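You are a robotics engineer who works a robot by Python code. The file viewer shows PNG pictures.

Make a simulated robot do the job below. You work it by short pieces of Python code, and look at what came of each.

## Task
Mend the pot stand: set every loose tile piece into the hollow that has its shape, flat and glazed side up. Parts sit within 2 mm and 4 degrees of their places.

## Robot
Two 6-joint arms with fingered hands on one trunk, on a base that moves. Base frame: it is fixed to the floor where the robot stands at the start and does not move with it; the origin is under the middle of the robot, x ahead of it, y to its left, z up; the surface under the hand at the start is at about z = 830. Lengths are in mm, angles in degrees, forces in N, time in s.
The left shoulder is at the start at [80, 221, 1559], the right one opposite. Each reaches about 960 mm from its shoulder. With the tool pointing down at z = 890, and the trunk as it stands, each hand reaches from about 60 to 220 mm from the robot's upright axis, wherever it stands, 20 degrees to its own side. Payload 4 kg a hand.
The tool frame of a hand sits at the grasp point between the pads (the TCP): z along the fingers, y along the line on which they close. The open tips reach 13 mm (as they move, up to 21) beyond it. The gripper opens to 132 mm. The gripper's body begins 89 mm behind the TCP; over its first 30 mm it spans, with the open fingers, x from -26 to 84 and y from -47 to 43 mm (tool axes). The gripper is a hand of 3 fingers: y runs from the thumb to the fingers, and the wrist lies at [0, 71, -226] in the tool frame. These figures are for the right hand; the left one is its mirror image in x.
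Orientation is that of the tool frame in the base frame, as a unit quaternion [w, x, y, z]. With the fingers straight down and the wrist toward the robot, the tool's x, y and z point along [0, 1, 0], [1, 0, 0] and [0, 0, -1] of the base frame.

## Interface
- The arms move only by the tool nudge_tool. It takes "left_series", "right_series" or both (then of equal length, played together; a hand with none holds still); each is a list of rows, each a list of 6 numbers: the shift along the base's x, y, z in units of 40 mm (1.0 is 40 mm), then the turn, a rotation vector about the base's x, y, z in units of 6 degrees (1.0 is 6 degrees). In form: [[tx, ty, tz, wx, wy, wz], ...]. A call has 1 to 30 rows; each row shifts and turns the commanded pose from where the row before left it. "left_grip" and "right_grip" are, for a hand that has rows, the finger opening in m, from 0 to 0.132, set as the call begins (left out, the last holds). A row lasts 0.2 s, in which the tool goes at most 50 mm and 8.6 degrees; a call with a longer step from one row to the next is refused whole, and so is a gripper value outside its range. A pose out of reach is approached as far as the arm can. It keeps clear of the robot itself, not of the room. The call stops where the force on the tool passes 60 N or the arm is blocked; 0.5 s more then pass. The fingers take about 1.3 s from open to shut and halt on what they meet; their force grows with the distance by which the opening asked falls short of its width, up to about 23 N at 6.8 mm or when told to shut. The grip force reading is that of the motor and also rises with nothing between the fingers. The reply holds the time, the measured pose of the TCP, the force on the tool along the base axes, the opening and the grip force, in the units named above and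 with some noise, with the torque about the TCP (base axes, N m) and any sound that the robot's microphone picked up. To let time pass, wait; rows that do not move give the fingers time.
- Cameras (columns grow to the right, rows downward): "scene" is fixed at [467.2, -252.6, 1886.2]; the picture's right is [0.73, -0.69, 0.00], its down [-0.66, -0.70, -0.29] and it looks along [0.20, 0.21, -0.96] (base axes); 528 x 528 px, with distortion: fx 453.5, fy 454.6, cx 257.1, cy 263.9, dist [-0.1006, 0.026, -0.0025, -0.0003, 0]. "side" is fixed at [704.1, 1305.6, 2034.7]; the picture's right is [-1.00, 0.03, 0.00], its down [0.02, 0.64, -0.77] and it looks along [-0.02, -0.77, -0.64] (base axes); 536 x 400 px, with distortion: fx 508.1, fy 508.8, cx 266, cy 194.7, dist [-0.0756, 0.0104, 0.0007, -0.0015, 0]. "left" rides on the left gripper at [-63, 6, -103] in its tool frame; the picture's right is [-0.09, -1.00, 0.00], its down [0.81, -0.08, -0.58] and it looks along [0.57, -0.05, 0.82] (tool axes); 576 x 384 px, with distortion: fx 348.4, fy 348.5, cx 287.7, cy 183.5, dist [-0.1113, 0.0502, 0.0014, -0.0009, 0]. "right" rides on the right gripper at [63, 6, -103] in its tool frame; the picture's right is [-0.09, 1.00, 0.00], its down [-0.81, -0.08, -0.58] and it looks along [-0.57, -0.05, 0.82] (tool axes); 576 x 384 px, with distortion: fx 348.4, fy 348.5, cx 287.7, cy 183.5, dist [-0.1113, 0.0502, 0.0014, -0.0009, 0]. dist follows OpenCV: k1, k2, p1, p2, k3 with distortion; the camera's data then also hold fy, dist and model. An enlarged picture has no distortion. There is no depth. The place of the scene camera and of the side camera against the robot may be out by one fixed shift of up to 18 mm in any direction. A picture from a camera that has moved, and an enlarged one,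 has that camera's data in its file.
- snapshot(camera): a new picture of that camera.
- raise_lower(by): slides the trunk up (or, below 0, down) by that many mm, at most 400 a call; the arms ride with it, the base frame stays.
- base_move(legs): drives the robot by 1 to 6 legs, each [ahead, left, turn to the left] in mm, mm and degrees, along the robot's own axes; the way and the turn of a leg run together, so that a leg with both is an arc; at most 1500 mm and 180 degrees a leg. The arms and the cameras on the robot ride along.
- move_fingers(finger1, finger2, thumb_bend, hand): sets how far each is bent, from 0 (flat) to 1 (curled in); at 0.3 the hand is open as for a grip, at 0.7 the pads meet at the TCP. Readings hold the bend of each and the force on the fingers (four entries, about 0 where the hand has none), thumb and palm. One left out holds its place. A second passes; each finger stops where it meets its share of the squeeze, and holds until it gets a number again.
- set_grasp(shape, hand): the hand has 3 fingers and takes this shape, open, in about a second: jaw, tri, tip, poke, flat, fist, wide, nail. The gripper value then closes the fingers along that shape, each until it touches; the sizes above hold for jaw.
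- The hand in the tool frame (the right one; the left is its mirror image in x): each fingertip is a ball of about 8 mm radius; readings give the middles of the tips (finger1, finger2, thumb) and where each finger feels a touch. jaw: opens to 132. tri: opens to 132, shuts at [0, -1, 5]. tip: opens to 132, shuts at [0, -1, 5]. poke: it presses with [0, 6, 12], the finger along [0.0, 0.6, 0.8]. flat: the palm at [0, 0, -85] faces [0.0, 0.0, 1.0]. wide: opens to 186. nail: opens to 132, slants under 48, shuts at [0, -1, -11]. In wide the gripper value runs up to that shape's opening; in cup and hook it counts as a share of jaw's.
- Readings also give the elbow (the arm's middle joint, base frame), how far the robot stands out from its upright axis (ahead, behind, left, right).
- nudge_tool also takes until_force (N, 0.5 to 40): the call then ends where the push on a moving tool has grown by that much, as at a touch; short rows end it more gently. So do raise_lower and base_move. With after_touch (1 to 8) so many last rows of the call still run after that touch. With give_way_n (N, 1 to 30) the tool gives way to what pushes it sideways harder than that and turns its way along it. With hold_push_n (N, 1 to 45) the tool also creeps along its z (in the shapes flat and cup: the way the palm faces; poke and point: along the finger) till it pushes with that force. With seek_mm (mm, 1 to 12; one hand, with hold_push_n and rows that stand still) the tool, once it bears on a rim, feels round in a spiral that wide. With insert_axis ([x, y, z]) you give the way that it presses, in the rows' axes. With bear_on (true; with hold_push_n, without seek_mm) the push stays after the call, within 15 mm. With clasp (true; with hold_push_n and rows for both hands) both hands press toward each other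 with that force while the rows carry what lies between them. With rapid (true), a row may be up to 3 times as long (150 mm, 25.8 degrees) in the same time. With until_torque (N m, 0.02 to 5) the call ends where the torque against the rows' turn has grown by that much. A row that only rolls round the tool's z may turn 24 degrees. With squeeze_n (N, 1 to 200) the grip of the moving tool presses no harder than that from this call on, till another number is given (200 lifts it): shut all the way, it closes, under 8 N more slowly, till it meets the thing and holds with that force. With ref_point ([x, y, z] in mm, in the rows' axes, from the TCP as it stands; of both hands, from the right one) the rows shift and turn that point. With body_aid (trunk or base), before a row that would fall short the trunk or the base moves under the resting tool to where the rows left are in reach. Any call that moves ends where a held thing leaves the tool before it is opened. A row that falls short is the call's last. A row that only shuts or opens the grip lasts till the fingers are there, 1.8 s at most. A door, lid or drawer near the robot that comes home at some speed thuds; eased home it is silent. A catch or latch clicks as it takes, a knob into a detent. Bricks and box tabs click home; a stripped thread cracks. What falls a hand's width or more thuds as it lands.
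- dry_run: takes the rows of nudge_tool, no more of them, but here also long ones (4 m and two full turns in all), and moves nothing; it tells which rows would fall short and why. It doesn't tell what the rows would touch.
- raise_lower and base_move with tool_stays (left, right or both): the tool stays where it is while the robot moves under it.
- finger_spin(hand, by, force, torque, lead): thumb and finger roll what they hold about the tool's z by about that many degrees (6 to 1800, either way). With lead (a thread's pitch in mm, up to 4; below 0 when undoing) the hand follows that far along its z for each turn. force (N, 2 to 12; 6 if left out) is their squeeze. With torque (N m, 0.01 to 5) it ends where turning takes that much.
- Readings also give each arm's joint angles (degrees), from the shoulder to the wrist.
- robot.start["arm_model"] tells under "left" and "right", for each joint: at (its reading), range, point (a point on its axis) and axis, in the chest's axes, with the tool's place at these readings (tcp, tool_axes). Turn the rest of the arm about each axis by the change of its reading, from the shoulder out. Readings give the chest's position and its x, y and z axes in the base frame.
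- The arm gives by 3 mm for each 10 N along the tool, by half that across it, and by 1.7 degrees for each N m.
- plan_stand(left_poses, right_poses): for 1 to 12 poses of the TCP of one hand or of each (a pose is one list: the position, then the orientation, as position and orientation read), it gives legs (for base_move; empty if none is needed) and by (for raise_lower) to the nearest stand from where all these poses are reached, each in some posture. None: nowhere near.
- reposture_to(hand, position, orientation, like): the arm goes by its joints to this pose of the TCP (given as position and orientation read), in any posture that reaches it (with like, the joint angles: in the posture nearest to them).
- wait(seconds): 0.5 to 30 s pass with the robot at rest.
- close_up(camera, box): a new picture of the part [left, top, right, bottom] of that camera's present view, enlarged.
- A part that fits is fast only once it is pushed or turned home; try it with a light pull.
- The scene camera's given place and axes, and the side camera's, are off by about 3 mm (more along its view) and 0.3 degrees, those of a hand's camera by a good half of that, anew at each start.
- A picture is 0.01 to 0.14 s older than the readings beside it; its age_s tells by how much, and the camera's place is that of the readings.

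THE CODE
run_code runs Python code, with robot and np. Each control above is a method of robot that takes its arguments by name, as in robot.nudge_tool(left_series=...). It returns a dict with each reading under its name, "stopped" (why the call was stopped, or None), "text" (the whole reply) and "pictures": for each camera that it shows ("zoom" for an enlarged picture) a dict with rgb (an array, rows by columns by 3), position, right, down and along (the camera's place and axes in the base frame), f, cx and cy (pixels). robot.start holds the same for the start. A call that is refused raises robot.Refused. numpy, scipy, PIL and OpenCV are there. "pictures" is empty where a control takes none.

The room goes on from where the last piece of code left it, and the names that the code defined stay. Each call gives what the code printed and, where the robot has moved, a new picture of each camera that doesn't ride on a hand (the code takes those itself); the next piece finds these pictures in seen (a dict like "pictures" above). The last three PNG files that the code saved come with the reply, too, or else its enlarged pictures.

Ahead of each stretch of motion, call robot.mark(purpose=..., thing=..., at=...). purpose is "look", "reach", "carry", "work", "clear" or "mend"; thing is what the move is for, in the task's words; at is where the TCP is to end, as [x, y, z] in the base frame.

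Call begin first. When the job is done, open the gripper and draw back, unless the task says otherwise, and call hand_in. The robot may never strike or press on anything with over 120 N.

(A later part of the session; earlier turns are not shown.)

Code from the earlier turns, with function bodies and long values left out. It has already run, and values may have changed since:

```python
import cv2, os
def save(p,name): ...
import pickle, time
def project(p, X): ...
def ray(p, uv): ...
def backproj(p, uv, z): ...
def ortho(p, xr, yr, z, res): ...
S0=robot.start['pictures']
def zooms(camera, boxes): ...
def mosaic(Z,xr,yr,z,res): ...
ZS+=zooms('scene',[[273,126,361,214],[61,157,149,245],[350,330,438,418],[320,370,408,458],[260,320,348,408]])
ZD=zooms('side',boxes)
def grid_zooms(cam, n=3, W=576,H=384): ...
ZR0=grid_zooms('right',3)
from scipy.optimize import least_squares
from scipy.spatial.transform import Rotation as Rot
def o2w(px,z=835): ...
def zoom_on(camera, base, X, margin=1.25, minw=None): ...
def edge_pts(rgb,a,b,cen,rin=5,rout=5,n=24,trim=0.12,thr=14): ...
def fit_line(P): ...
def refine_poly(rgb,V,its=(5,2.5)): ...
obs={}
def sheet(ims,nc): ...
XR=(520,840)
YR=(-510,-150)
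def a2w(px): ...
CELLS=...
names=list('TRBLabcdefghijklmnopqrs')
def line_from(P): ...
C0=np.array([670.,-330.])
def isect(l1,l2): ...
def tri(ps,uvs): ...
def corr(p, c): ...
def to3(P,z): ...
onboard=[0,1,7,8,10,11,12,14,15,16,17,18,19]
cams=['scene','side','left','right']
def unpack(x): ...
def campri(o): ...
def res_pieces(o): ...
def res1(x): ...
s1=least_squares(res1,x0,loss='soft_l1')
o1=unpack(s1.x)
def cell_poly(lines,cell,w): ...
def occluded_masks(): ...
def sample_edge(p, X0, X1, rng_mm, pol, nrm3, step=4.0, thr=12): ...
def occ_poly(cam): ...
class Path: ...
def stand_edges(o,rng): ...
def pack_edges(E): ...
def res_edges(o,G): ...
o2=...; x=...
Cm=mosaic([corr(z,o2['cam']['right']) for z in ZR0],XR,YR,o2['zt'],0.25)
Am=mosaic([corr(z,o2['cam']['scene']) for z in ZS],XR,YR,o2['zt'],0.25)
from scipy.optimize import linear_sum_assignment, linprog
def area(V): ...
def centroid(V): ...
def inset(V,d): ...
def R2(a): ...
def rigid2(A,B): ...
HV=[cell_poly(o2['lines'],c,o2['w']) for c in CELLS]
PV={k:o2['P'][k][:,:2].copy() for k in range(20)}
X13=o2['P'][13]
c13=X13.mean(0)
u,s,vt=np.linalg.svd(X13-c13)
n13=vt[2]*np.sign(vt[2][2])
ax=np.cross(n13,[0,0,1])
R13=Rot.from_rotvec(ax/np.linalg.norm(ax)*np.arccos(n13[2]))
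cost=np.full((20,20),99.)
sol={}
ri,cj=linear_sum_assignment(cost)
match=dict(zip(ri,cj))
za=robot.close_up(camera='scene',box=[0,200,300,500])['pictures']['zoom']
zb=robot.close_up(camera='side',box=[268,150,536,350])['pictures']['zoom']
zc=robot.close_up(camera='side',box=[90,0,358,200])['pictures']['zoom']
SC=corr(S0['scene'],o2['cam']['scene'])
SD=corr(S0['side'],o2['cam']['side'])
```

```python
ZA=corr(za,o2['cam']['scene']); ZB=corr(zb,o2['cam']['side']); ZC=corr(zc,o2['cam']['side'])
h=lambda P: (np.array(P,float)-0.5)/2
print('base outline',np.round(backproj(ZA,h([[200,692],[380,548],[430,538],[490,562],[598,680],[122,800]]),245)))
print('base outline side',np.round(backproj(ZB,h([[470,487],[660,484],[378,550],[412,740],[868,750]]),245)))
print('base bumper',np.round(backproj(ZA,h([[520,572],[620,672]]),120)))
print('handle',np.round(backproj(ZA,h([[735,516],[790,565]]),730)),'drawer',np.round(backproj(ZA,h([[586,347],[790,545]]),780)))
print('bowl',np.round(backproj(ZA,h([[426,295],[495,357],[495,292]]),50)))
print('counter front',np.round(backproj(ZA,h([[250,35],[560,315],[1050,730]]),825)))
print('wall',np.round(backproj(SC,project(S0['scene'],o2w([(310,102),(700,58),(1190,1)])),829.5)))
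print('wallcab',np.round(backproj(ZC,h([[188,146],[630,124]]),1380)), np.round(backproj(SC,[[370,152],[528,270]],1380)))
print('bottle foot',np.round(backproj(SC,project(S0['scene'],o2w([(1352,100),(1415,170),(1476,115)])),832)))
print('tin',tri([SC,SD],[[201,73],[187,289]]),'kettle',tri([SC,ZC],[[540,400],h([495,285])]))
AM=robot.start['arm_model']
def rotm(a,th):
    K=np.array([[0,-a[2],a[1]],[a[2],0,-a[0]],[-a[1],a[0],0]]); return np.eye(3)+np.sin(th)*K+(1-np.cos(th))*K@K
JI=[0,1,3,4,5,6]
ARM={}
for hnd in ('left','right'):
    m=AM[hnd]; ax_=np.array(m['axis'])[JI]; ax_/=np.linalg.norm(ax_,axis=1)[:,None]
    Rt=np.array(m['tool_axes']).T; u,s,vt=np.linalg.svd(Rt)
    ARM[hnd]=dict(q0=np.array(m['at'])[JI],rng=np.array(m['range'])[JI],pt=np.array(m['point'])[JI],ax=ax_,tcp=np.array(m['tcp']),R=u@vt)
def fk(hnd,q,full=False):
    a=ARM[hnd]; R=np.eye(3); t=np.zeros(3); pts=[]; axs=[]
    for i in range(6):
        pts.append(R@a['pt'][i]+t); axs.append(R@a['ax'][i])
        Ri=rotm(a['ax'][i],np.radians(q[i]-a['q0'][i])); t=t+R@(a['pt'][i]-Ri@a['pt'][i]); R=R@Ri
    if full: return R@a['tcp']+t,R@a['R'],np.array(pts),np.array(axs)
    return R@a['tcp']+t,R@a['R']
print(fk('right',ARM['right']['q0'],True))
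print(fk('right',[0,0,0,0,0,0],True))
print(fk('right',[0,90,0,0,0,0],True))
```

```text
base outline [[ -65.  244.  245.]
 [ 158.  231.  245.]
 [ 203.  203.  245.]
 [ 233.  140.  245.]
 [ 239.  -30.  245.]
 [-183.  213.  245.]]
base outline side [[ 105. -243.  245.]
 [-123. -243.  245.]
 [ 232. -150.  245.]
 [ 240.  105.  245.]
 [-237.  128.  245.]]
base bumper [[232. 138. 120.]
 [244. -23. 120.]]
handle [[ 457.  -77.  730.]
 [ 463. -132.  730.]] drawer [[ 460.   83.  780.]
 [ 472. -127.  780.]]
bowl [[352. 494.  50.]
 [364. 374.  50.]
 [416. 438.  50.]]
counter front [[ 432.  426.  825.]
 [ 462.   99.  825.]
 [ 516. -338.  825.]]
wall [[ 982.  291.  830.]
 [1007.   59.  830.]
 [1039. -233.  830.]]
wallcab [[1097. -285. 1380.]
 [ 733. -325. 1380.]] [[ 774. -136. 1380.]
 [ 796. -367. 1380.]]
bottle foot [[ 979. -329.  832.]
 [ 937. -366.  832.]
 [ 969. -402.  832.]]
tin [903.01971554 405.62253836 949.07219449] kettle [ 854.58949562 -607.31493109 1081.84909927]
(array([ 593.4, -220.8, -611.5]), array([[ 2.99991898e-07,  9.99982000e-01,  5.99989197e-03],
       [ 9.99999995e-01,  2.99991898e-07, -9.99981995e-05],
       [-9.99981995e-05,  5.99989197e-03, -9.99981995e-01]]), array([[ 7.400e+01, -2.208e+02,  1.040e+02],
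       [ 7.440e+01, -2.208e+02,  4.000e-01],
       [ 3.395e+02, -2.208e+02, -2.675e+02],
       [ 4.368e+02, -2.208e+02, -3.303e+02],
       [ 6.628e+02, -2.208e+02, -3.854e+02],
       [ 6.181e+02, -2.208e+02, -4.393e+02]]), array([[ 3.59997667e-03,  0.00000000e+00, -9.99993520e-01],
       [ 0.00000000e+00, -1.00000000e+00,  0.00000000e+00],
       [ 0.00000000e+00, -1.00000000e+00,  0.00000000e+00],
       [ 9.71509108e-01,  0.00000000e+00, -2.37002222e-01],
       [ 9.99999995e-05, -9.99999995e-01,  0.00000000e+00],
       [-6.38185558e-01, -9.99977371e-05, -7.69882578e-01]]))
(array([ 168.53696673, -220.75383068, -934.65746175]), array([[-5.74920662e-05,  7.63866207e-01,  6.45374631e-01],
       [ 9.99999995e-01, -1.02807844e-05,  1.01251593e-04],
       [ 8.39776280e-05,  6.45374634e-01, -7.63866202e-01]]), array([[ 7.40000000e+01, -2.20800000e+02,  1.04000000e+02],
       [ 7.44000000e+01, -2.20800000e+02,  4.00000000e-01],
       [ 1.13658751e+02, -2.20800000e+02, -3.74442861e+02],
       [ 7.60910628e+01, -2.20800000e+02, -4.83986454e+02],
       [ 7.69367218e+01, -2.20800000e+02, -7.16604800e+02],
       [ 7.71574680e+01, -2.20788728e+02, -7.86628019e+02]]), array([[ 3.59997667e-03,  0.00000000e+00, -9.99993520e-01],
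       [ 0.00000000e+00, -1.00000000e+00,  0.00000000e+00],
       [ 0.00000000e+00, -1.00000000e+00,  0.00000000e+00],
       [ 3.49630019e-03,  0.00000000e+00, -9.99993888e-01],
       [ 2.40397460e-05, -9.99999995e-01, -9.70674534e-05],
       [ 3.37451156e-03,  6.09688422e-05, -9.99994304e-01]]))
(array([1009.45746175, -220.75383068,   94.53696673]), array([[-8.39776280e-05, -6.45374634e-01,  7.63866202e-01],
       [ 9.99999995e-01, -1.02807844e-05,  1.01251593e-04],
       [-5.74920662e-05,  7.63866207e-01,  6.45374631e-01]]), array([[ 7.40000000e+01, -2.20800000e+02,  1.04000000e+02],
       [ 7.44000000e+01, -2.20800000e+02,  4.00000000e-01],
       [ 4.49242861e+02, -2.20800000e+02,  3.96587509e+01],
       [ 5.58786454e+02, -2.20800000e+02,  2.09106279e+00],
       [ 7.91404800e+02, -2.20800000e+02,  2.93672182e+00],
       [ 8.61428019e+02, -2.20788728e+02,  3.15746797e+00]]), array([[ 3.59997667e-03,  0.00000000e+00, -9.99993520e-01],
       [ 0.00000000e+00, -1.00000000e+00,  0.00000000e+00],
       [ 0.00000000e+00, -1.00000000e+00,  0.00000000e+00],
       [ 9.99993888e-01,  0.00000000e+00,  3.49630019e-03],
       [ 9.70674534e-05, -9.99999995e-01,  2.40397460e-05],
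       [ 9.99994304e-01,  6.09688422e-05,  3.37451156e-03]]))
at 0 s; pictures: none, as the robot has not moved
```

```python
print('cab',tri([SC,ZC],[[370,152],h([630,124])]))
# analytic IK (chest frame), q=[yaw,shoulder,elbow,roll,pitch,twist]
KIN={}
for hnd in ('left','right'):
    p,R,pts,axs=fk(hnd,[0,0,0,0,0,0],True)
    KIN[hnd]=dict(S=pts[1],E=pts[2],W=pts[4],R0=R,wt=R.T@(pts[4]-p),axs=axs)
def wrap(a): return (a+180)%360-180
def ik(hnd,p,R):
    K=KIN[hnd]; W=p+R@K['wt']; d=W-K['S']
    yaw=np.degrees(np.arctan2(d[1],d[0])); q1=yaw*np.sign(K['axs'][0][2])
    r=np.hypot(d[0],d[1]); z=d[2]; u=K['E']-K['S']; v=K['W']-K['E']
    l1=np.hypot(u[0],u[2]); l2=np.hypot(v[0],v[2]); a1=np.arctan2(u[0],-u[2]); a2=np.arctan2(v[0],-v[2])
    D=np.hypot(r,z); c=(D*D-l1*l1-l2*l2)/(2*l1*l2)
    if abs(c)>1: return []
    b=np.arccos(c); q3=np.degrees(b-(a2-a1)); q2=np.degrees(np.arctan2(r,-z)-np.arctan2(l2*np.sin(b),l1+l2*np.cos(b))-a1)
    A=K['axs']; R3=rotm(A[0],np.radians(q1))@rotm(A[1],np.radians(q2))@rotm(A[2],np.radians(q3))
    Rw=R3.T@R@K['R0'].T
    B=np.stack([np.cross(A[4],A[3]),A[4],A[3]],1); Rb=B.T@Rw@B   # z = roll axis, y = pitch axis
    s7=np.sign(A[5]@A[3])
    e=Rot.from_matrix(Rb).as_euler('ZYZ',degrees=True)
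    out=[]
    for a,bb,cc in ((e[0],e[1],e[2]),(wrap(e[0]+180),-e[1],wrap(e[2]+180))):
        out.append(np.array([q1,q2,q3,a,bb,cc*s7]))
    return out
p,R=fk('right',[20,50,60,30,-70,100]); print(ik('right',p,R)); p,R=fk('left',[20,50,60,30,-70,100]); print(ik('left',p,R))
def Rdown(psi):
    c,s=np.cos(np.radians(psi)),np.sin(np.radians(psi)); return np.array([[-s,c,0],[c,s,0],[0,0,-1.]])
def ball_hit(V,x0,side,r=8.):
    # polygon V in grasp coordinates (x across, y along closing); ball comes from side*inf along y; returns centre y, contact, outward normal, edge index
    best=None; n=len(V); sg=np.sign(area(V))
    for i in range(n):
        a,b=V[i],V[(i+1)%n]; e=b-a; L=np.linalg.norm(e); t=e/L; nn=sg*np.array([t[1],-t[0]])
        if nn[1]*side>1e-3:
            y=(r+nn@a-nn[0]*x0)/nn[1]; cpt=np.array([x0,y])-r*nn; s=(cpt-a)@t
            if 0<=s<=L and (best is None or y*side>best[0]*side): best=(y,cpt,nn,i,min(s,L-s))
        dx=x0-a[0]
        if abs(dx)<r:
            y=a[1]+side*np.sqrt(r*r-dx*dx)
            if best is None or y*side>best[0]*side+1e-9: best=(y,a,(np.array([x0,y])-a)/r,-1,0)
    return best
def grasp_eval(V,psi,off):
    c=centroid(V); A=Rdown(psi)[:2,:2]; Vl=(V-c)@A-[off,0]
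    hs=[ball_hit(Vl,12,1),ball_hit(Vl,-12,1),ball_hit(Vl,0,-1)]
    if any(x is None or x[3]<0 for x in hs): return None
    ang=[np.degrees(np.arctan2(x[2][0],abs(x[2][1]))) for x in hs]
    # friction needed: thumb force along y; the fingers may trade equal and opposite side forces
    t=np.tan(np.radians(ang[:2])); bestf=99
    for lam in np.linspace(-0.5,3.5,41):
        bestf=min(bestf,max(abs(ang[0]-np.degrees(np.arctan(lam))),abs(ang[1]+np.degrees(np.arctan(lam)))))
    yf=(hs[0][0]+hs[1][0])/2; mid=(yf+hs[2][0])/2
    return dict(psi=psi,off=off,ang=ang,fric=max(bestf,abs(ang[2])),margin=min(x[4] for x in hs),width=yf-hs[2][0]-16,dy=hs[0][0]-hs[1][0],
                ctr=c+A@[off,mid],edges=[x[3] for x in hs],ys=[x[0]-mid for x in hs],tips=np.array([c+A@[off+xx,x[0]] for xx,x in zip((12,-12,0),hs)]),straddle=hs[0][3]!=hs[1][3])
GR={}
for k in range(20):
    L=[]
    for psi in range(-180,180,2):
        for off in np.arange(-10,10.1,1.0):
            g=grasp_eval(PV[k],psi,off)
            if g and g['fric']<20 and g['margin']>3.5 and abs(g['dy'])<10 and g['width']>12: L.append(g)
    GR[k]=L
    fam={}
    for g in L:
        g['cost']=g['fric']/5+abs(g['off'])/5+abs(g['dy'])/6+max(0,7-g['margin'])/2
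        key=tuple(g['edges'])
        if key not in fam or g['cost']<fam[key]['cost']: fam[key]=g
    print('P',k,'turn %.0f'%np.degrees(sol[k,match[k]][1]))
    for key,g in sorted(fam.items(),key=lambda kv:kv[1]['cost']): print('    ',key,'psi',g['psi'],'off',g['off'],'fric %.0f'%g['fric'],'ang',np.round(g['ang']),'w %.0f dy %.1f mg %.1f cost %.1f'%(g['width'],g['dy'],g['margin'],g['cost']))
```

```text
8. 9.] w 54 dy -3.5 mg 12.9 cost 2.4
     (3, 3, 1) psi 84 off 0.0 fric 9 ang [8. 8. 9.] w 45 dy -3.5 mg 8.0 cost 2.4
     (1, 1, 3) psi -96 off 0.0 fric 9 ang [-9. -9. -8.] w 45 dy 3.8 mg 15.6 cost 2.5
     (2, 2, 0) psi 170 off 0.0 fric 12 ang [ -5.  -5. -12.] w 54 dy 2.2 mg 5.8 cost 3.4
     (1, 2, 0) psi -164 off 2.0 fric 14 ang [ 59. -31.  14.] w 52 dy -3.0 mg 7.0 cost 3.7
     (3, 0, 1) psi 60 off -7.0 fric 15 ang [ 32. -58. -15.] w 45 dy 2.6 mg 7.0 cost 4.8
     (0, 1, 2) psi -34 off -7.0 fric 19 ang [ 36. -71. -19.] w 55 dy 2.6 mg 6.2 cost 6.0
     (0, 1, 3) psi -68 off 10.0 fric 20 ang [ 70. -37.  20.] w 49 dy 0.5 mg 3.9 cost 7.6
P 6 turn 118
     (0, 0, 2) psi -10 off 0.0 fric 12 ang [12. 12. 12.] w 21 dy -5.1 mg 8.3 cost 3.3
     (1, 2, 0) psi -166 off 7.0 fric 12 ang [ 54. -36.  12.] w 19 dy -1.2 mg 7.2 cost 4.0
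     (2, 2, 0) psi 170 off -5.0 fric 12 ang [-12. -12. -12.] w 19 dy 5.3 mg 6.9 cost 4.4
     (0, 1, 2) psi -40 off -9.0 fric 18 ang [ 42. -72. -18.] w 21 dy 0.6 mg 5.7 cost 6.1
P 7 turn -65
     (3, 3, 1) psi 106 off 0.0 fric 3 ang [1. 1. 3.] w 35 dy -0.6 mg 9.2 cost 0.6
     (1, 1, 3) psi -74 off 0.0 fric 3 ang [-3. -3. -1.] w 35 dy 1.1 mg 21.2 cost 0.7
     (0, 1, 2) psi -6 off -1.0 fric 13 ang [ 45. -71.  -7.] w 59 dy 2.9 mg 6.9 cost 3.4
     (1, 2, 0) psi -142 off -1.0 fric 15 ang [ 65. -37.  -1.] w 55 dy -3.7 mg 7.8 cost 3.9
     (0, 0, 2) psi 20 off 1.0 fric 19 ang [19. 19. 19.] w 60 dy -8.1 mg 7.0 cost 5.4
     (3, 0, 1) psi 84 off -10.0 fric 19 ang [ 23. -45. -19.] w 34 dy 0.4 mg 5.1 cost 6.9
     (2, 2, 0) psi -160 off -6.0 fric 19 ang [-19. -19. -19.] w 57 dy 8.3 mg 3.6 cost 8.1
P 8 turn 178
     (4, 0, 2) psi 80 off -2.0 fric 3 ang [ 38. -36.   0.] w 47 dy -1.0 mg 8.5 cost 1.1
     (0, 1, 3) psi 12 off 0.0 fric 5 ang [ 32. -22.   5.] w 64 dy -3.7 mg 7.5 cost 1.7
     (1, 2, 4) psi -58 off 8.0 fric 4 ang [ 48. -42.   4.] w 52 dy 1.4 mg 7.1 cost 2.6
     (2, 3, 0) psi -138 off -10.0 fric 3 ang [ 38. -35.  -2.] w 56 dy -2.5 mg 7.5 cost 3.0
     (3, 4, 1) psi 162 off 5.0 fric 10 ang [ 25. -44.  -8.] w 64 dy 2.6 mg 8.0 cost 3.4
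     (2, 2, 4) psi -82 off 0.0 fric 20 ang [-18. -18. -20.] w 49 dy 7.8 mg 9.6 cost 5.3
     (2, 2, 0) psi -118 off 2.0 fric 18 ang [18. 18. 18.] w 51 dy -7.8 mg 7.6 cost 5.3
     (1, 1, 3) psi -6 off -8.0 fric 13 ang [ -4.  -4. -13.] w 67 dy 1.8 mg 4.1 cost 6.0
     (4, 4, 2) psi 98 off 9.0 fric 20 ang [20. 20. 18.] w 43 dy -8.7 mg 7.0 cost 7.3
     (0, 0, 3) psi 26 off 10.0 fric 19 ang [18. 18. 19.] w 61 dy -7.8 mg 5.5 cost 7.8
     (0, 0, 2) psi 60 off -10.0 fric 20 ang [-16. -16. -20.] w 46 dy 6.9 mg 4.8 cost 8.2
P 9 turn 9
     (2, 0, 1) psi 32 off 0.0 fric 1 ang [ 54. -53.  -1.] w 45 dy 0.3 mg 9.1 cost 0.3
     (1, 2, 0) psi 154 off -4.0 fric 5 ang [ 59. -68.  -5.] w 52 dy -1.4 mg 8.7 cost 2.0
     (0, 1, 2) psi -88 off 4.0 fric 6 ang [ 67. -59.   6.] w 52 dy 0.2 mg 9.6 cost 2.0
P 10 turn -84
     (1, 2, 3) psi -56 off 2.0 fric 6 ang [ 55. -66.  -3.] w 75 dy 1.0 mg 9.5 cost 1.7
     (2, 2, 0) psi -130 off 0.0 fric 8 ang [8. 8. 8.] w 46 dy -3.2 mg 25.0 cost 2.1
     (0, 0, 2) psi 50 off 0.0 fric 8 ang [-8. -8. -8.] w 46 dy 3.2 mg 12.9 cost 2.1
     (2, 3, 1) psi 172 off 0.0 fric 11 ang [ 66. -45.  -7.] w 69 dy -4.0 mg 6.8 cost 3.0
     (3, 0, 2) psi 76 off 10.0 fric 18 ang [ 51. -34.  18.] w 49 dy 1.0 mg 5.3 cost 6.7
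P 11 turn -151
     (1, 1, 3) psi -90 off 0.0 fric 1 ang [-0. -0. -1.] w 33 dy 0.2 mg 24.8 cost 0.2
     (3, 3, 1) psi 90 off 0.0 fric 1 ang [1. 1. 0.] w 33 dy -0.3 mg 14.2 cost 0.2
     (1, 2, 0) psi -162 off 0.0 fric 15 ang [ 72. -42.   5.] w 64 dy -2.9 mg 7.2 cost 3.5
     (0, 1, 2) psi -20 off 0.0 fric 19 ang [ 33. -70.   4.] w 61 dy 3.6 mg 6.4 cost 4.8
     (2, 2, 0) psi 174 off 0.0 fric 19 ang [-18. -18. -19.] w 67 dy 7.7 mg 4.9 cost 6.1
     (0, 0, 2) psi -4 off 5.0 fric 20 ang [17. 17. 20.] w 64 dy -7.4 mg 4.1 cost 7.6
P 12 turn 126
     (1, 2, 0) psi 126 off 3.0 fric 3 ang [ 72. -67.   3.] w 73 dy 0.4 mg 12.0 cost 1.3
     (0, 1, 2) psi -114 off 8.0 fric 7 ang [ 57. -48.   7.] w 51 dy -0.8 mg 8.5 cost 3.1
     (2, 0, 1) psi 8 off -10.0 fric 10 ang [ 51. -65. -10.] w 55 dy 0.7 mg 8.5 cost 4.2
P 13 turn -107
     (2, 3, 0) psi 176 off 0.0 fric 1 ang [ 27. -27.  -1.] w 52 dy 0.1 mg 9.4 cost 0.2
     (4, 0, 2) psi 28 off -1.0 fric 8 ang [ 44. -31.   5.] w 51 dy -1.3 mg 7.8 cost 2.0
     (0, 1, 3) psi -40 off 0.0 fric 9 ang [ 37. -51.  -9.] w 53 dy 1.7 mg 8.0 cost 2.0
     (4, 4, 1) psi 80 off -1.0 fric 9 ang [-8. -8. -9.] w 44 dy 3.3 mg 7.0 cost 2.6
     (1, 1, 4) psi -98 off 3.0 fric 10 ang [ 7.  7. 10.] w 44 dy -2.9 mg 7.1 cost 3.0
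     (1, 2, 4) psi -118 off -6.0 fric 10 ang [ 27. -39. -10.] w 44 dy 0.1 mg 6.7 cost 3.4
     (3, 4, 1) psi 100 off 8.0 fric 11 ang [ 49. -28.  11.] w 44 dy -2.1 mg 7.1 cost 4.2
     (0, 0, 3) psi -14 off 4.0 fric 17 ang [11. 11. 17.] w 54 dy -4.7 mg 6.1 cost 5.5
     (0, 0, 2) psi 6 off -8.0 fric 17 ang [ -9.  -9. -17.] w 52 dy 3.8 mg 6.3 cost 5.9
P 14 turn -38
     (3, 3, 1) psi 74 off 0.0 fric 7 ang [-5. -5. -7.] w 59 dy 1.9 mg 12.3 cost 1.7
     (1, 1, 3) psi -102 off 3.0 fric 9 ang [3. 3. 9.] w 58 dy -1.2 mg 5.9 cost 3.1
     (3, 0, 2) psi 14 off 5.0 fric 11 ang [ 55. -37.  11.] w 52 dy -2.0 mg 7.7 cost 3.5
     (2, 2, 0) psi 170 off 0.0 fric 13 ang [13. 13. 13.] w 51 dy -5.5 mg 19.2 cost 3.6
     (0, 0, 2) psi -10 off 0.0 fric 13 ang [-13. -13. -13.] w 51 dy 5.6 mg 7.1 cost 3.6
     (1, 2, 3) psi -126 off 0.0 fric 15 ang [ 27. -51. -15.] w 56 dy 3.7 mg 8.0 cost 3.7
     (2, 3, 0) psi 138 off -9.0 fric 19 ang [ 45. -69. -19.] w 58 dy 1.5 mg 7.4 cost 5.8
P 15 turn 180
     (4, 0, 2) psi 36 off -8.0 fric 3 ang [ 29. -30.  -3.] w 41 dy -1.9 mg 7.0 cost 2.6
     (0, 1, 3) psi -36 off -1.0 fric 10 ang [ 42. -28. -10.] w 81 dy -4.4 mg 7.8 cost 2.9
     (2, 2, 4) psi -128 off 0.0 fric 13 ang [-13. -13. -13.] w 40 dy 5.5 mg 16.1 cost 3.5
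     (4, 4, 2) psi 52 off 3.0 fric 13 ang [13. 13. 13.] w 39 dy -5.5 mg 6.9 cost 4.1
     (3, 4, 1) psi 122 off 8.0 fric 13 ang [ 32. -57.   6.] w 78 dy 3.1 mg 6.7 cost 4.9
     (1, 2, 4) psi -96 off 10.0 fric 19 ang [ 32. -45.  19.] w 49 dy 5.7 mg 6.9 cost 6.8
     (2, 2, 0) psi -160 off 10.0 fric 19 ang [19. 19. 14.] w 45 dy -8.3 mg 6.7 cost 7.4
P 16 turn 178
     (3, 0, 1) psi 58 off -1.0 fric 8 ang [ 39. -51.  -8.] w 41 dy 0.1 mg 7.3 cost 1.9
     (1, 2, 0) psi -166 off -3.0 fric 7 ang [ 52. -39.   7.] w 47 dy -1.4 mg 7.9 cost 2.3
     (1, 1, 3) psi -98 off 0.0 fric 16 ang [-16. -16. -15.] w 44 dy 6.7 mg 13.0 cost 4.2
     (0, 0, 2) psi -8 off 0.0 fric 17 ang [15. 15. 17.] w 51 dy -6.5 mg 8.6 cost 4.4
     (0, 1, 2) psi -38 off -7.0 fric 16 ang [ 45. -76. -13.] w 54 dy 3.4 mg 8.5 cost 5.1
     (0, 1, 3) psi -64 off 7.0 fric 19 ang [ 71. -50.  19.] w 49 dy 0.0 mg 7.2 cost 5.2
     (3, 3, 1) psi 84 off 5.0 fric 18 ang [13. 13. 18.] w 41 dy -5.7 mg 7.0 cost 5.5
P 17 turn 124
     (1, 1, 3) psi -84 off 0.0 fric 2 ang [2. 2. 1.] w 68 dy -0.7 mg 8.5 cost 0.5
     (2, 2, 0) psi -180 off 0.0 fric 9 ang [-8. -8. -9.] w 37 dy 3.6 mg 21.1 cost 2.5
     (0, 0, 2) psi 0 off 0.0 fric 9 ang [9. 9. 8.] w 37 dy -4.0 mg 14.7 cost 2.5
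     (2, 3, 1) psi 114 off -3.0 fric 19 ang [ 58. -19.  16.] w 64 dy -9.2 mg 5.1 cost 6.9
P 18 turn -0
     (2, 0, 1) psi 94 off -2.0 fric 3 ang [ 45. -51.  -2.] w 22 dy 0.0 mg 8.1 cost 1.1
     (1, 2, 0) psi -144 off -4.0 fric 9 ang [ 60. -77.  -7.] w 30 dy -1.0 mg 9.4 cost 2.8
     (0, 1, 2) psi -30 off 5.0 fric 11 ang [ 73. -54.  11.] w 26 dy 1.5 mg 7.2 cost 3.5
P 19 turn 93
     (1, 2, 0) psi -166 off 1.0 fric 11 ang [ 55. -37.  11.] w 32 dy -1.1 mg 7.1 cost 2.7
     (3, 0, 1) psi 58 off -1.0 fric 11 ang [ 35. -55. -11.] w 32 dy 2.4 mg 7.6 cost 2.8
     (1, 1, 3) psi -100 off 0.0 fric 13 ang [-11. -11. -13.] w 36 dy 4.8 mg 7.2 cost 3.3
     (0, 0, 2) psi -10 off 0.0 fric 13 ang [13. 13. 13.] w 35 dy -5.3 mg 6.9 cost 3.6
     (0, 1, 2) psi -40 off -5.0 fric 17 ang [ 43. -71. -17.] w 35 dy 0.9 mg 6.2 cost 4.9
     (0, 1, 3) psi -70 off 5.0 fric 17 ang [ 73. -41.  17.] w 36 dy -1.0 mg 5.9 cost 5.2
at 0 s; pictures: none, as the robot has not moved
```

```python
def pose_of(r,hnd='right'):
    q=r[hnd+'_orientation']; return np.array(r[hnd+'_position'],float),Rot.from_quat([q[1],q[2],q[3],q[0]]).as_matrix()
def tool_view(z,p,R,plane,res=0.3):
    # resample picture on a tool plane through the TCP (plane 'yz')
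    ys=np.arange(-130,170,res); zs=np.arange(-320,40,res); Zg,Yg=np.meshgrid(zs,ys,indexing='ij')
    P=p+np.stack([np.zeros(Yg.size),Yg.ravel(),Zg.ravel()],1)@R.T
    uv=project(z,P).astype(np.float32); im=cv2.remap(z['rgb'],uv[:,0].reshape(Yg.shape),uv[:,1].reshape(Yg.shape),cv2.INTER_CUBIC)
    for y in range(-120,170,20): cv2.line(im,(int((y+130)/res),0),(int((y+130)/res),im.shape[0]),(255,255,0) if y==0 else (90,90,160),1); cv2.putText(im,str(y),(int((y+130)/res),15),0,0.5,(255,255,255),1)
    for zz in range(-300,40,20): cv2.line(im,(0,int((zz+320)/res)),(im.shape[1],int((zz+320)/res)),(255,255,0) if zz==0 else (90,90,160),1); cv2.putText(im,str(zz),(0,int((zz+320)/res)),0,0.5,(255,255,255),1)
    return im
pr,Rr=pose_of(robot.start,'right'); pl,Rl=pose_of(robot.start,'left')
zh=corr(robot.close_up(camera='side',box=[230,80,337,160])['pictures']['zoom'],o2['cam']['side'])
save(tool_view(zh,pr,Rr,'yz'),'a.png')
zh2=corr(robot.close_up(camera='scene',box=[95,95,235,235])['pictures']['zoom'],o2['cam']['scene'])
save(cv2.resize(zh2['rgb'],None,fx=2,fy=2,interpolation=cv2.INTER_CUBIC),'b.png')
zh3=corr(robot.close_up(camera='side',box=[230,160,350,250])['pictures']['zoom'],o2['cam']['side'])
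save(cv2.resize(zh3['rgb'],None,fx=2,fy=2,interpolation=cv2.INTER_CUBIC),'c.png')
```

```text
at 0 s; pictures: a.png, b.png, c.png
```

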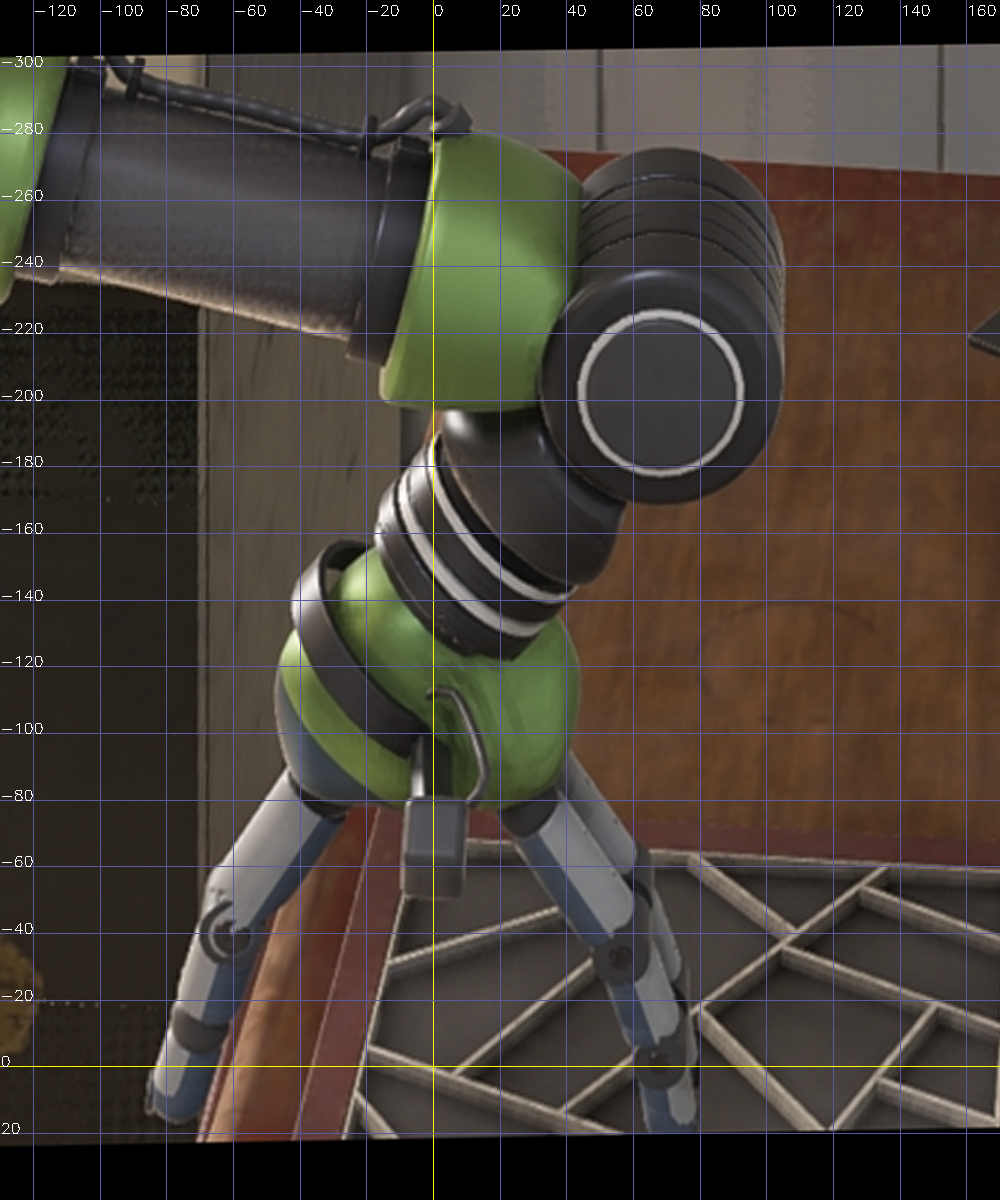

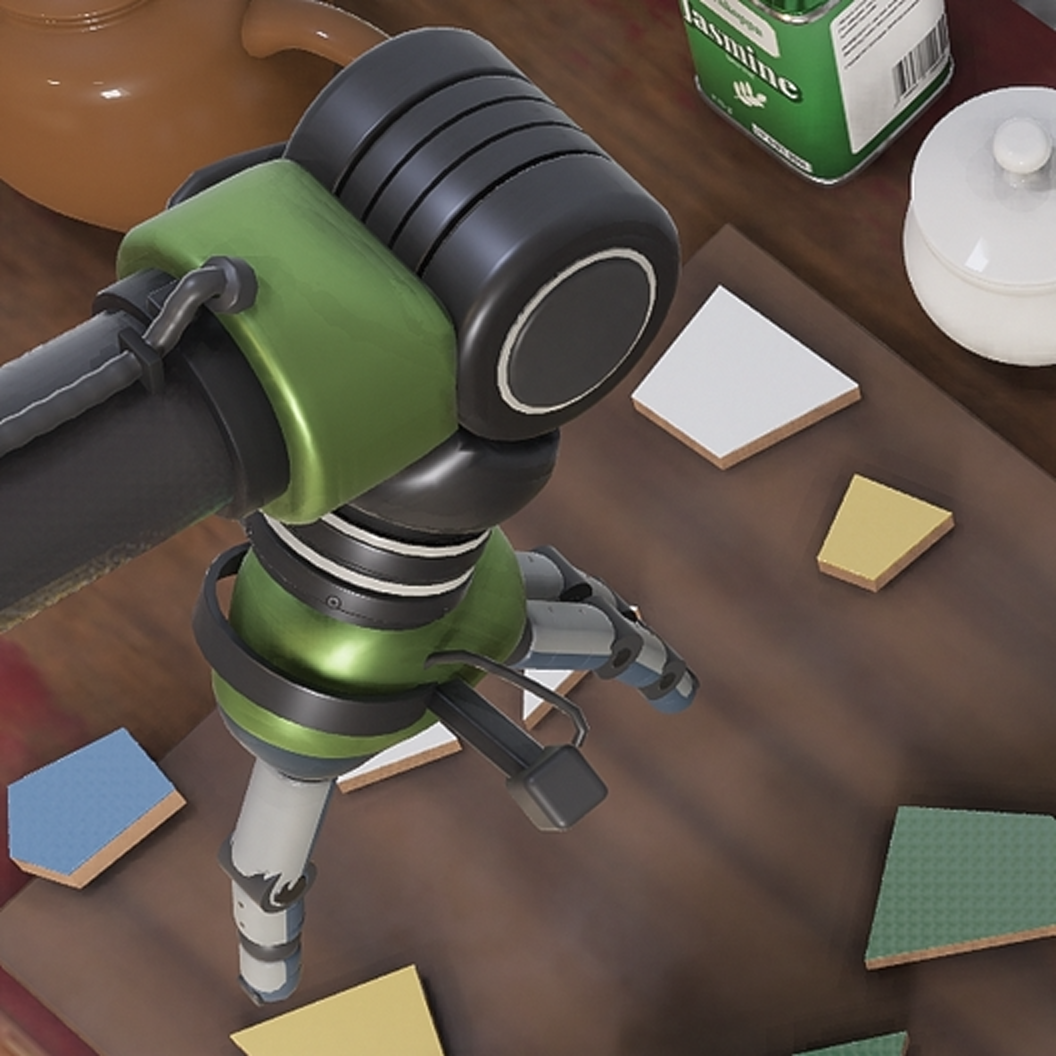

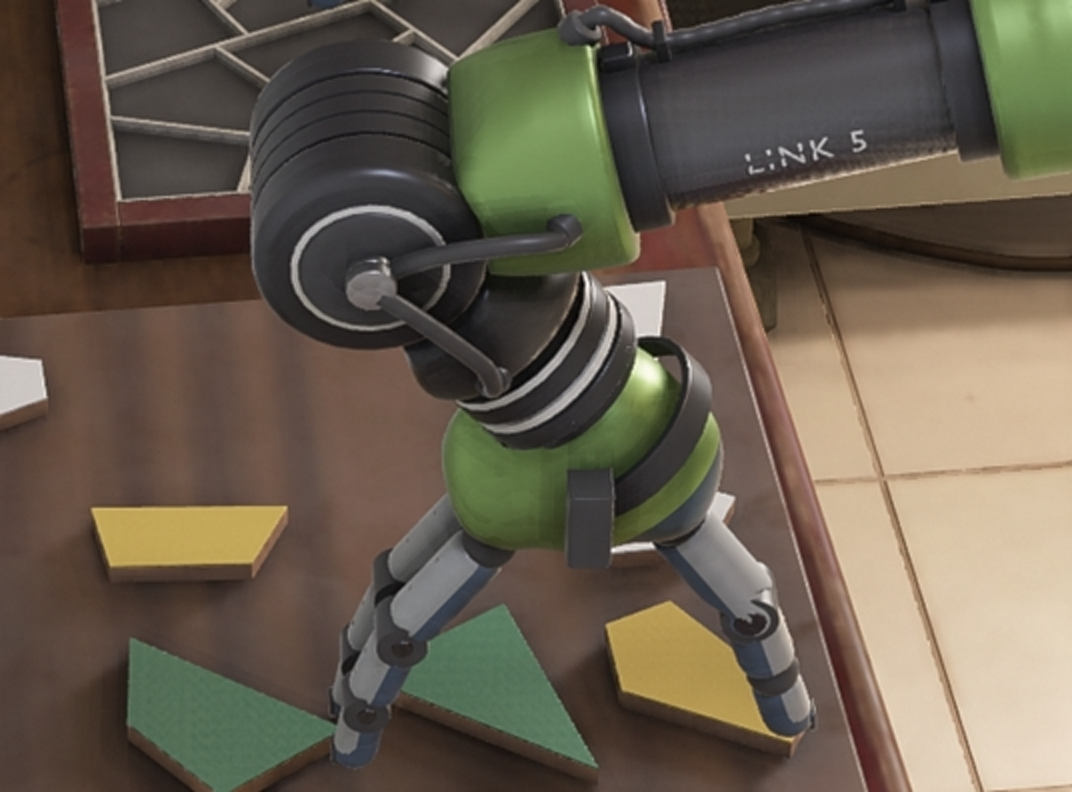

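```python
WN=np.array([np.cos(np.radians(6.2)),np.sin(np.radians(6.2)),0]); WD=WN@[1007,59,0]
print('wall',WD,WN@[982,291,0],WN@[1039,-233,0])
CYL=[((972,-366),38,1085),((892,283),55,915),((903,406),58,955),((897,531),60,1040),((712,553),85,950),((730,450),25,935),((855,-615),95,1095)]
def env_clear(P,r):
    d=WD-P@WN-r
    for (c,rad,top) in CYL:
        dh=np.hypot(P[:,0]-c[0],P[:,1]-c[1])-rad; dv=P[:,2]-top
        d=np.minimum(d,np.where((dh>0)&(dv>0),np.hypot(dh,dv),np.maximum(dh,dv))-r)
    dc=np.maximum.reduce([705-P@WN,1445-P[:,2],P[:,1]+130])-r
    return np.minimum(d,dc)
def hand_spheres(opening):
    S=[(0,-15,-110,33),(0,12,-110,33),(72,6,-110,17),(45,3,-108,9),(-38,0,-112,12),(0,20,-160,36),(0,40,-185,35),(0,-28,-135,18)]
    t=opening/2+8
    for x,s in ((12,1),(-12,1),(0,-1)):
        S+=[(x,s*t,10,8),(x,s*(t*0.9+8),-12,9),(x,s*(t*0.55+23),-40,10),(x,s*(t*0.3+24),-65,10)]
    return np.array(S,float)
def Rz3(a): return rotm(np.array([0,0,1.]),np.radians(a))
def arm_state(chest,p,R,hnd='right'):
    cp,cR=chest; s=ik(hnd,cR.T@(p-cp),cR.T@R); rg=ARM[hnd]['rng']; out=[]
    for q in s:
        m=np.minimum(q-rg[:,0],rg[:,1]-q); out.append((q,m))
    return out
def pose_clear(chest,q,p,R,opening,hnd='right'):
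    cp,cR=chest; S=hand_spheres(opening); P=p+S[:,:3]@R.T; r=S[:,3]
    _,_,pts,axs=fk(hnd,q,True); pts=cp+pts@cR.T; a=cR@axs[4]; W=pts[4]
    P2=[W+a*18,W-a*18,W+a*50,W-a*50]+[W+(pts[3]-W)*t for t in (0.25,0.5,0.75,1)]+[pts[2]]
    return env_clear(np.vstack([P,P2]),np.r_[r,[42,42,16,16,48,42,42,48,70]]).min()
def chest_for(bx,by,th,z): 
    R=Rz3(th); return (np.array([bx,by,z])+R@[6,0,0],R)
TURN={k:np.degrees(sol[k,match[k]][1]) for k in range(20)}
ZTOP={k:(o2['zb'] if k in onboard else o2['zc']) for k in range(20)}; ZTOP[13]=846
def place_xy(k,P): 
    e,th,t,cl,_=sol[k,match[k]]; return P@R2(th).T+t
GS={}
for k in range(20):
    fam={}
    for g in GR[k]:
        key=(tuple(g['edges']),g['psi']//6)
        if key not in fam or g['cost']<fam[key]['cost']: fam[key]=g
    GS[k]=sorted(fam.values(),key=lambda g:g['cost'])
JM=np.array([4,4,8,6,4,5])
def feas(chest,k,g,clear=True):
    p1=np.r_[g['ctr'],ZTOP[k]+12]; R1=Rdown(g['psi']); p2=np.r_[place_xy(k,g['ctr']),872]; R2_=Rdown(g['psi']+TURN[k])
    res=[]
    for p,R in ((p1,R1),(p2,R2_)):
        a=arm_state(chest,p,R); b=arm_state(chest,p+[0,0,40],R)
        if not a or not b: return None
        ok=[(q,(m-JM).min()) for (q,m),(q2,m2) in zip(a,b) if (m>JM).all() and (m2>JM*0.5).all() and q[4]<-8]
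        if not ok: return None
        res.append(ok[0][0])
    cl=pose_clear(chest,res[0],p1,R1,g['width']+16) if clear else 99
    return res,cl
def eval_stand(st,verbose=False):
    chest=chest_for(*st); tot=0; miss=[]; out={}
    for k in range(20):
        best=None
        for g in GS[k]:
            if best and g['cost']>best[0]: break
            f=feas(chest,k,g,clear=k in (0,1,2,3,4,5,6))
            if f is None: continue
            c=g['cost']+max(0,12-f[1])/3
            if best is None or c<best[0]: best=(c,g,f)
        if best is None: miss.append(k); tot+=15
        else: tot+=min(best[0],15); out[k]=best
    return tot,miss,out
t0=time.time(); RES=[]
for th in (6,20,35):
    ext=145*(np.cos(np.radians(th-6.2))+abs(np.sin(np.radians(th-6.2))))+100
    for by in (-50,25,100,175):
        bx=(440-ext-WN[1]*by)/WN[0]
        for z in (1200,1275,1350,1425):
            tot,miss,out=eval_stand((bx,by,th,z)); RES.append((tot,(round(bx),by,th,z),miss))
print(time.time()-t0)
for r_ in sorted(RES)[:14]: print(r_)
```

```text
wall 1007.481982706777 1007.6840591312664 1007.7590016877324
26.888911247253418
(np.float64(128.71719313441525), (133, 100, 35, 1425), [2, 3, 6, 9, 12])
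(np.float64(137.9568293528367), (201, -50, 6, 1425), [0, 1, 2, 3, 4, 6, 17])
(np.float64(138.15042038008622), (163, 25, 20, 1425), [0, 1, 2, 3, 6, 12])
(np.float64(141.59985848283594), (141, 25, 35, 1425), [0, 2, 3, 6, 12, 19])
(np.float64(141.9843644880047), (125, 175, 35, 1425), [4, 6, 12, 17, 18, 19])
(np.float64(142.94652001238507), (185, 100, 6, 1425), [0, 2, 3, 4, 6, 12, 19])
(np.float64(142.95402626573713), (147, 175, 20, 1425), [2, 4, 6, 9, 12, 19])
(np.float64(145.79360244153472), (149, -50, 35, 1425), [0, 1, 2, 3, 6, 12, 17])
(np.float64(150.89054804372506), (163, 25, 20, 1350), [0, 2, 3, 6, 12, 17, 19])
(np.float64(152.69045916034779), (185, 100, 6, 1350), [0, 2, 3, 6, 12, 17, 19])
(np.float64(153.45895249979932), (155, 100, 20, 1425), [0, 2, 3, 4, 6, 9, 12, 19])
(np.float64(155.22944872331425), (193, 25, 6, 1425), [0, 1, 2, 3, 4, 6, 12, 19])
(np.float64(155.69929792516206), (171, -50, 20, 1425), [0, 1, 2, 3, 6, 12, 17, 19])
(np.float64(158.59651188269453), (149, -50, 35, 1350), [0, 1, 2, 3, 6, 12, 17, 19])
at 0 s; pictures: none, as the robot has not moved
```

```python
ZL=np.arange(1125,1576,25)
def ok_pose(chest,p,R,hnd='right'):
    a=arm_state(chest,p,R,hnd); 
    if not a: return None
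    b=arm_state(chest,p+[0,0,35],R,hnd)
    if not b: return None
    for (q,m),(q2,m2) in zip(a,b):
        if (m>JM).all() and (m2>JM*0.5).all() and q[4]<-8: return q
    return None
def zsets(base,k,g):
    p1=np.r_[g['ctr'],ZTOP[k]+12]; R1=Rdown(g['psi']); p2=np.r_[place_xy(k,g['ctr']),872]; R2_=Rdown(g['psi']+TURN[k])
    A=[];B=[];cl=None
    for z in ZL:
        ch=chest_for(*base,z); q=ok_pose(ch,p1,R1)
        if q is not None:
            A.append(z)
            if cl is None or z<=1300: cl=pose_clear(ch,q,p1,R1,g['width']+14)
    if not A: return A,B,cl
    for z in ZL:
        if ok_pose(chest_for(*base,z),p2,R2_) is not None: B.append(z)
    return A,B,cl
def show_base(base,ks=range(20),n=3):
    for k in ks:
        rows=[];seen_=set()
        for g in GS[k]:
            if tuple(g['edges']) in seen_: continue
            A,B,cl=zsets(base,k,g)
            if A and B and cl>-12:
                seen_.add(tuple(g['edges'])); rows.append('%s psi%d c%.1f pick %d-%d place %d-%d cl %.0f'%('S' if g['straddle'] else 'F',g['psi'],g['cost'],A[0],A[-1],B[0],B[-1],cl))
                if len(rows)>=n: break
        print(k,' | '.join(rows))
t0=time.time(); show_base((133,100,35)); print(time.time()-t0)
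```

```text
0 F psi-176 c1.4 pick 1125-1550 place 1550-1550 cl 11 | F psi-90 c3.5 pick 1125-1550 place 1525-1550 cl 22 | F psi92 c3.7 pick 1425-1425 place 1200-1575 cl 37
1 S psi80 c3.3 pick 1475-1475 place 1125-1575 cl 21 | F psi-78 c4.2 pick 1225-1575 place 1500-1500 cl 36 | S psi-44 c4.8 pick 1400-1525 place 1375-1550 cl 19
2 F psi84 c1.5 pick 1325-1350 place 1325-1575 cl 6 | F psi178 c4.0 pick 1125-1500 place 1575-1575 cl 14 | S psi150 c4.8 pick 1125-1475 place 1575-1575 cl 13
3 
4 S psi58 c4.2 pick 1375-1400 place 1450-1575 cl 5 | S psi-74 c6.1 pick 1375-1425 place 1225-1575 cl 14
5 F psi84 c2.4 pick 1125-1375 place 1300-1575 cl 10 | F psi-104 c3.4 pick 1175-1350 place 1450-1575 cl -12 | F psi174 c3.6 pick 1425-1475 place 1200-1575 cl 18
6 
7 F psi106 c0.6 pick 1300-1575 place 1400-1575 cl 109 | F psi-74 c0.7 pick 1375-1550 place 1375-1575 cl 69 | S psi-142 c3.9 pick 1125-1575 place 1175-1575 cl 109
8 S psi80 c1.1 pick 1400-1575 place 1475-1575 cl 127 | S psi-58 c2.6 pick 1500-1525 place 1200-1575 cl 101 | S psi-138 c3.0 pick 1175-1575 place 1500-1575 cl 146
9 S psi32 c0.3 pick 1450-1450 place 1525-1575 cl 59 | S psi154 c2.0 pick 1350-1575 place 1475-1575 cl 124 | S psi-88 c2.0 pick 1400-1475 place 1575-1575 cl 68
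10 S psi-56 c1.7 pick 1450-1575 place 1350-1575 cl 101 | F psi-130 c2.1 pick 1200-1575 place 1250-1575 cl 121 | S psi172 c3.0 pick 1200-1575 place 1175-1575 cl 139
11 F psi-90 c0.2 pick 1350-1575 place 1125-1575 cl 188 | S psi-162 c3.5 pick 1450-1575 place 1325-1525 cl 202 | F psi174 c6.1 pick 1275-1575 place 1450-1500 cl 209
12 S psi126 c1.3 pick 1375-1575 place 1550-1575 cl 228 | S psi-114 c3.1 pick 1250-1575 place 1575-1575 cl 221
13 S psi176 c0.2 pick 1275-1575 place 1375-1575 cl 146 | S psi-40 c2.0 pick 1325-1575 place 1325-1575 cl 100 | F psi-98 c3.0 pick 1175-1575 place 1550-1575 cl 135
14 F psi-102 c3.1 pick 1275-1575 place 1325-1575 cl 231 | F psi170 c3.6 pick 1300-1575 place 1550-1575 cl 238 | S psi-120 c5.2 pick 1475-1575 place 1225-1575 cl 227
15 S psi-36 c2.9 pick 1525-1575 place 1250-1575 cl 265 | F psi-128 c3.5 pick 1375-1575 place 1325-1575 cl 290 | S psi-96 c6.8 pick 1325-1575 place 1225-1575 cl 268
16 F psi-98 c4.2 pick 1350-1575 place 1200-1575 cl 308 | S psi66 c4.3 pick 1575-1575 place 1500-1575 cl 278 | S psi-176 c4.6 pick 1400-1575 place 1525-1575 cl 316
17 F psi-84 c0.5 pick 1525-1575 place 1475-1575 cl 302 | S psi114 c6.9 pick 1350-1575 place 1425-1575 cl 309
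18 S psi94 c1.1 pick 1525-1550 place 1125-1575 cl 93 | S psi-144 c2.8 pick 1575-1575 place 1300-1550 cl 100
19 S psi60 c3.4 pick 1575-1575 place 1500-1575 cl 105 | F psi-10 c3.6 pick 1525-1575 place 1325-1575 cl 86 | S psi-40 c4.9 pick 1400-1575 place 1450-1575 cl 79
7.164318084716797
at 0 s; pictures: none, as the robot has not moved
```

```python
K=KIN['right']; u=K['E']-K['S']; v=K['W']-K['E']; l1=np.hypot(u[0],u[2]); l2=np.hypot(v[0],v[2]); a1=np.arctan2(u[0],-u[2]); a2=np.arctan2(v[0],-v[2])
def vik(S,th,P,psi):
    # S shoulder (n,1,3), th (n,1); P (m,3); psi (m,) ; tool down. returns smallest margin
    y=np.stack([np.cos(np.radians(psi)),np.sin(np.radians(psi)),0*psi],-1); W=P+70.8*y+[0,0,225.7]; d=W-S
    yaw=np.degrees(np.arctan2(d[...,1],d[...,0])); r=np.hypot(d[...,0],d[...,1]); z=d[...,2]; D=np.hypot(r,z)
    b=np.arccos(np.clip((D*D-l1*l1-l2*l2)/(2*l1*l2),-1,1)); q3=np.degrees(b-(a2-a1)); q2=np.degrees(np.arctan2(r,-z)-np.arctan2(l2*np.sin(b),l1+l2*np.cos(b))-a1)
    a=np.radians(90-(q2+q3)+0.0); ps=np.radians(psi-yaw)
    hx=-0.6454*np.cos(ps); hy=-0.6454*np.sin(ps); hz=-0.7639
    fx=np.cos(a); fz=-np.sin(a); c6=hx*fx+hz*fz; q6=np.degrees(np.arccos(c6))
    # twist: pitch axis against the tool's x
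    ax=np.stack([-fz*hy, fz*hx-fx*hz, fx*hy],-1); ax/=np.linalg.norm(ax,axis=-1,keepdims=True)
    q7=np.degrees(np.arccos(np.clip(-np.sin(ps)*ax[...,0]+np.cos(ps)*ax[...,1],-1,1))); q5=np.degrees(np.arccos(np.clip(ax[...,1],-1,1)))
    return np.minimum.reduce([107-np.abs(wrap(yaw-th))-4,(712-D)/2,147-q3-4,115-q6-3,172-q7-5,164-q5-5,q2+60]),(q2,q3,q5,q6,q7)
ch=chest_for(133,100,35,1450); p=np.array([700,0,860.]); print(arm_state(ch,p,Rdown(-120))[0][0],arm_state(ch,p,Rdown(-120))[1][0], vik((ch[0]+ch[1]@K['S'])[None,None],np.array([[35]]),p[None],np.array([-120.])))
def hand_only_clear(p,R,opening,hnd='right'):
    S=np.vstack([hand_spheres(opening),[[0,71,-226,56]]]); 
    if hnd=='left': S=S*[-1,1,1,1]
    return env_clear(p+S[:,:3]@R.T,S[:,3]).min()
for k in range(20):
    fam={}
    for g in GR[k]:
        key=(tuple(g['edges']),g['psi']//4)
        if key not in fam or g['cost']<fam[key]['cost']: fam[key]=g
    GS[k]=sorted(fam.values(),key=lambda g:g['cost'])
    for g in GS[k]:
        g['cl']={hnd:hand_only_clear(np.r_[g['ctr'],ZTOP[k]+12],Rdown(g['psi']),g['width']+14,hnd) for hnd in ('left','right')}
for k in (2,3,4,5,6):
    fam={}
    for g in GS[k]: fam.setdefault(tuple(g['edges']),[]).append(g)
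    print(k,[(key,L[0]['psi'],round(L[0]['cost'],1),round(L[0]['cl']['right']),round(L[0]['cl']['left'])) for key,L in fam.items()])
ST=[]
for th in (-25,-10,6,20,35,50):
    ext=145*(np.cos(np.radians(th-6.2))+abs(np.sin(np.radians(th-6.2))))+100
    for by in range(-350,251,50):
        for back in (0,50,100,150,200):
            bx=(440-back-ext-WN[1]*by)/WN[0]
            for z in range(1200,1586,35): ST.append((bx,by,th,z))
ST=np.array(ST); print(len(ST))
def shoulders(ST,hnd):
    c,s=np.cos(np.radians(ST[:,2])),np.sin(np.radians(ST[:,2])); sy=-220.8 if hnd=='right' else 220.8
    return np.stack([ST[:,0]+80*c-sy*s,ST[:,1]+80*s+sy*c,ST[:,3]],1)[:,None]
def piece_masks(ST,hnd,k):
    S=shoulders(ST,hnd); G_=GS[k]; th=ST[:,2:3]
    P1=np.array([np.r_[g['ctr'],ZTOP[k]+12] for g in G_]); ps=np.array([g['psi'] for g in G_],float); P2=to3(place_xy(k,P1[:,:2]),872)
    m1=np.minimum(vik(S,th,P1,ps)[0],vik(S,th,P1+[0,0,30],ps)[0]+2); m2=np.minimum(vik(S,th,P2,ps+TURN[k])[0],vik(S,th,P2+[0,0,25],ps+TURN[k])[0]+2)
    c=np.array([g['cost']+max(0,10-g['cl'][hnd])/3 for g in G_])
    return m1,m2,c
COST={}
for hnd in ('right','left'):
    C_=np.zeros((len(ST),20))
    for k in range(20):
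        m1,m2,c=piece_masks(ST,hnd,k); C_[:,k]=np.where((m1>0)&(m2>0),c,20).min(1)
    COST[hnd]=C_; print(hnd,np.round(C_.min(0),1))
    for i in np.argsort(np.minimum(C_,9).sum(1))[:5]: print('  ',np.round(ST[i]),[k for k in range(20) if C_[i,k]>5.5])
```

```text
[  39.47041934   -6.55368142  104.70338309 -144.12048555   80.60389202
  -64.84494587] [ 39.47041934  -6.55368142 104.70338309  35.87951445 -80.60389202
 115.15505413] (array([[31.60883943]]), (array([[-6.55339863]]), array([[104.70651247]]), array([[36.2058347]]), array([[80.39116057]]), array([[115.03964022]])))
2 [((3, 3, 1), 84, np.float64(1.5), -3, -21), ((2, 2, 0), 178, np.float64(4.0), 14, 14), ((0, 0, 2), -4, np.float64(4.1), -59, -59), ((0, 1, 3), -76, np.float64(4.7), -21, 3), ((2, 3, 0), 150, np.float64(4.8), 13, 10), ((3, 0, 2), 28, np.float64(5.5), -57, -57)]
3 [((3, 3, 1), 130, np.float64(1.5), -5, -35), ((1, 1, 3), -50, np.float64(1.5), -57, -57), ((2, 2, 0), -146, np.float64(1.8), -19, -19)]
4 [((1, 1, 3), -40, np.float64(4.0), -10, -10), ((3, 3, 1), 140, np.float64(4.0), 51, 30), ((3, 0, 2), 58, np.float64(4.2), -9, -9), ((2, 3, 1), 172, np.float64(5.8), 51, 51), ((1, 2, 3), -74, np.float64(6.1), 14, 35)]
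5 [((0, 0, 2), -6, np.float64(2.4), -52, -52), ((3, 3, 1), 84, np.float64(2.4), 0, -17), ((1, 1, 3), -96, np.float64(2.5), -15, -1), ((2, 2, 0), 170, np.float64(3.4), 19, 19), ((1, 2, 0), -164, np.float64(3.7), 17, 17), ((3, 0, 1), 60, np.float64(4.8), -33, -33), ((0, 1, 2), -34, np.float64(6.0), -34, -34), ((0, 1, 3), -68, np.float64(7.6), -27, -14)]
6 [((0, 0, 2), -10, np.float64(3.3), -69, -69), ((1, 2, 0), -166, np.float64(4.0), -25, -16), ((2, 2, 0), 170, np.float64(4.4), -36, 2), ((0, 1, 2), -40, np.float64(6.1), -46, -46)]
4680
code18:10: RuntimeWarning: invalid value encountered in arccos
  fx=np.cos(a); fz=-np.sin(a); c6=hx*fx+hz*fz; q6=np.degrees(np.arccos(c6))
right [ 0.9  3.3  4.2 11.1  5.8  3.4 19.4  0.6  1.1  1.3  1.7  0.2  1.3  0.2
  1.7  2.6  1.9  0.5  1.1  2.7]
   [ 130.   50.   50. 1550.] [2, 3, 4, 5, 6]
   [ 133.  100.   35. 1515.] [2, 3, 4, 5, 6]
   [ 136.    0.   50. 1515.] [0, 2, 3, 4, 6]
   [ 138.   50.   35. 1515.] [0, 2, 3, 4, 5, 6]
   [ 128.  150.   35. 1515.] [2, 3, 4, 5, 6]
left [ 0.9  3.3  6.9 11.1  6.1  3.4 20.   0.6  1.1  2.   1.7  0.2  1.3  0.2
  1.7  2.6  1.9  0.5  1.1  2.7]
   [ 163. -200.  -25. 1515.] [2, 3, 4, 5, 6]
   [ 158. -150.  -25. 1515.] [2, 3, 4, 5, 6]
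   [ 188. -250.  -10. 1515.] [1, 2, 3, 4, 5, 6]
   [ 169. -250.  -25. 1515.] [0, 2, 3, 4, 5, 6]
   [ 223. -250.    6. 1480.] [1, 2, 3, 4, 5, 6]
at 0 s; pictures: none, as the robot has not moved
```

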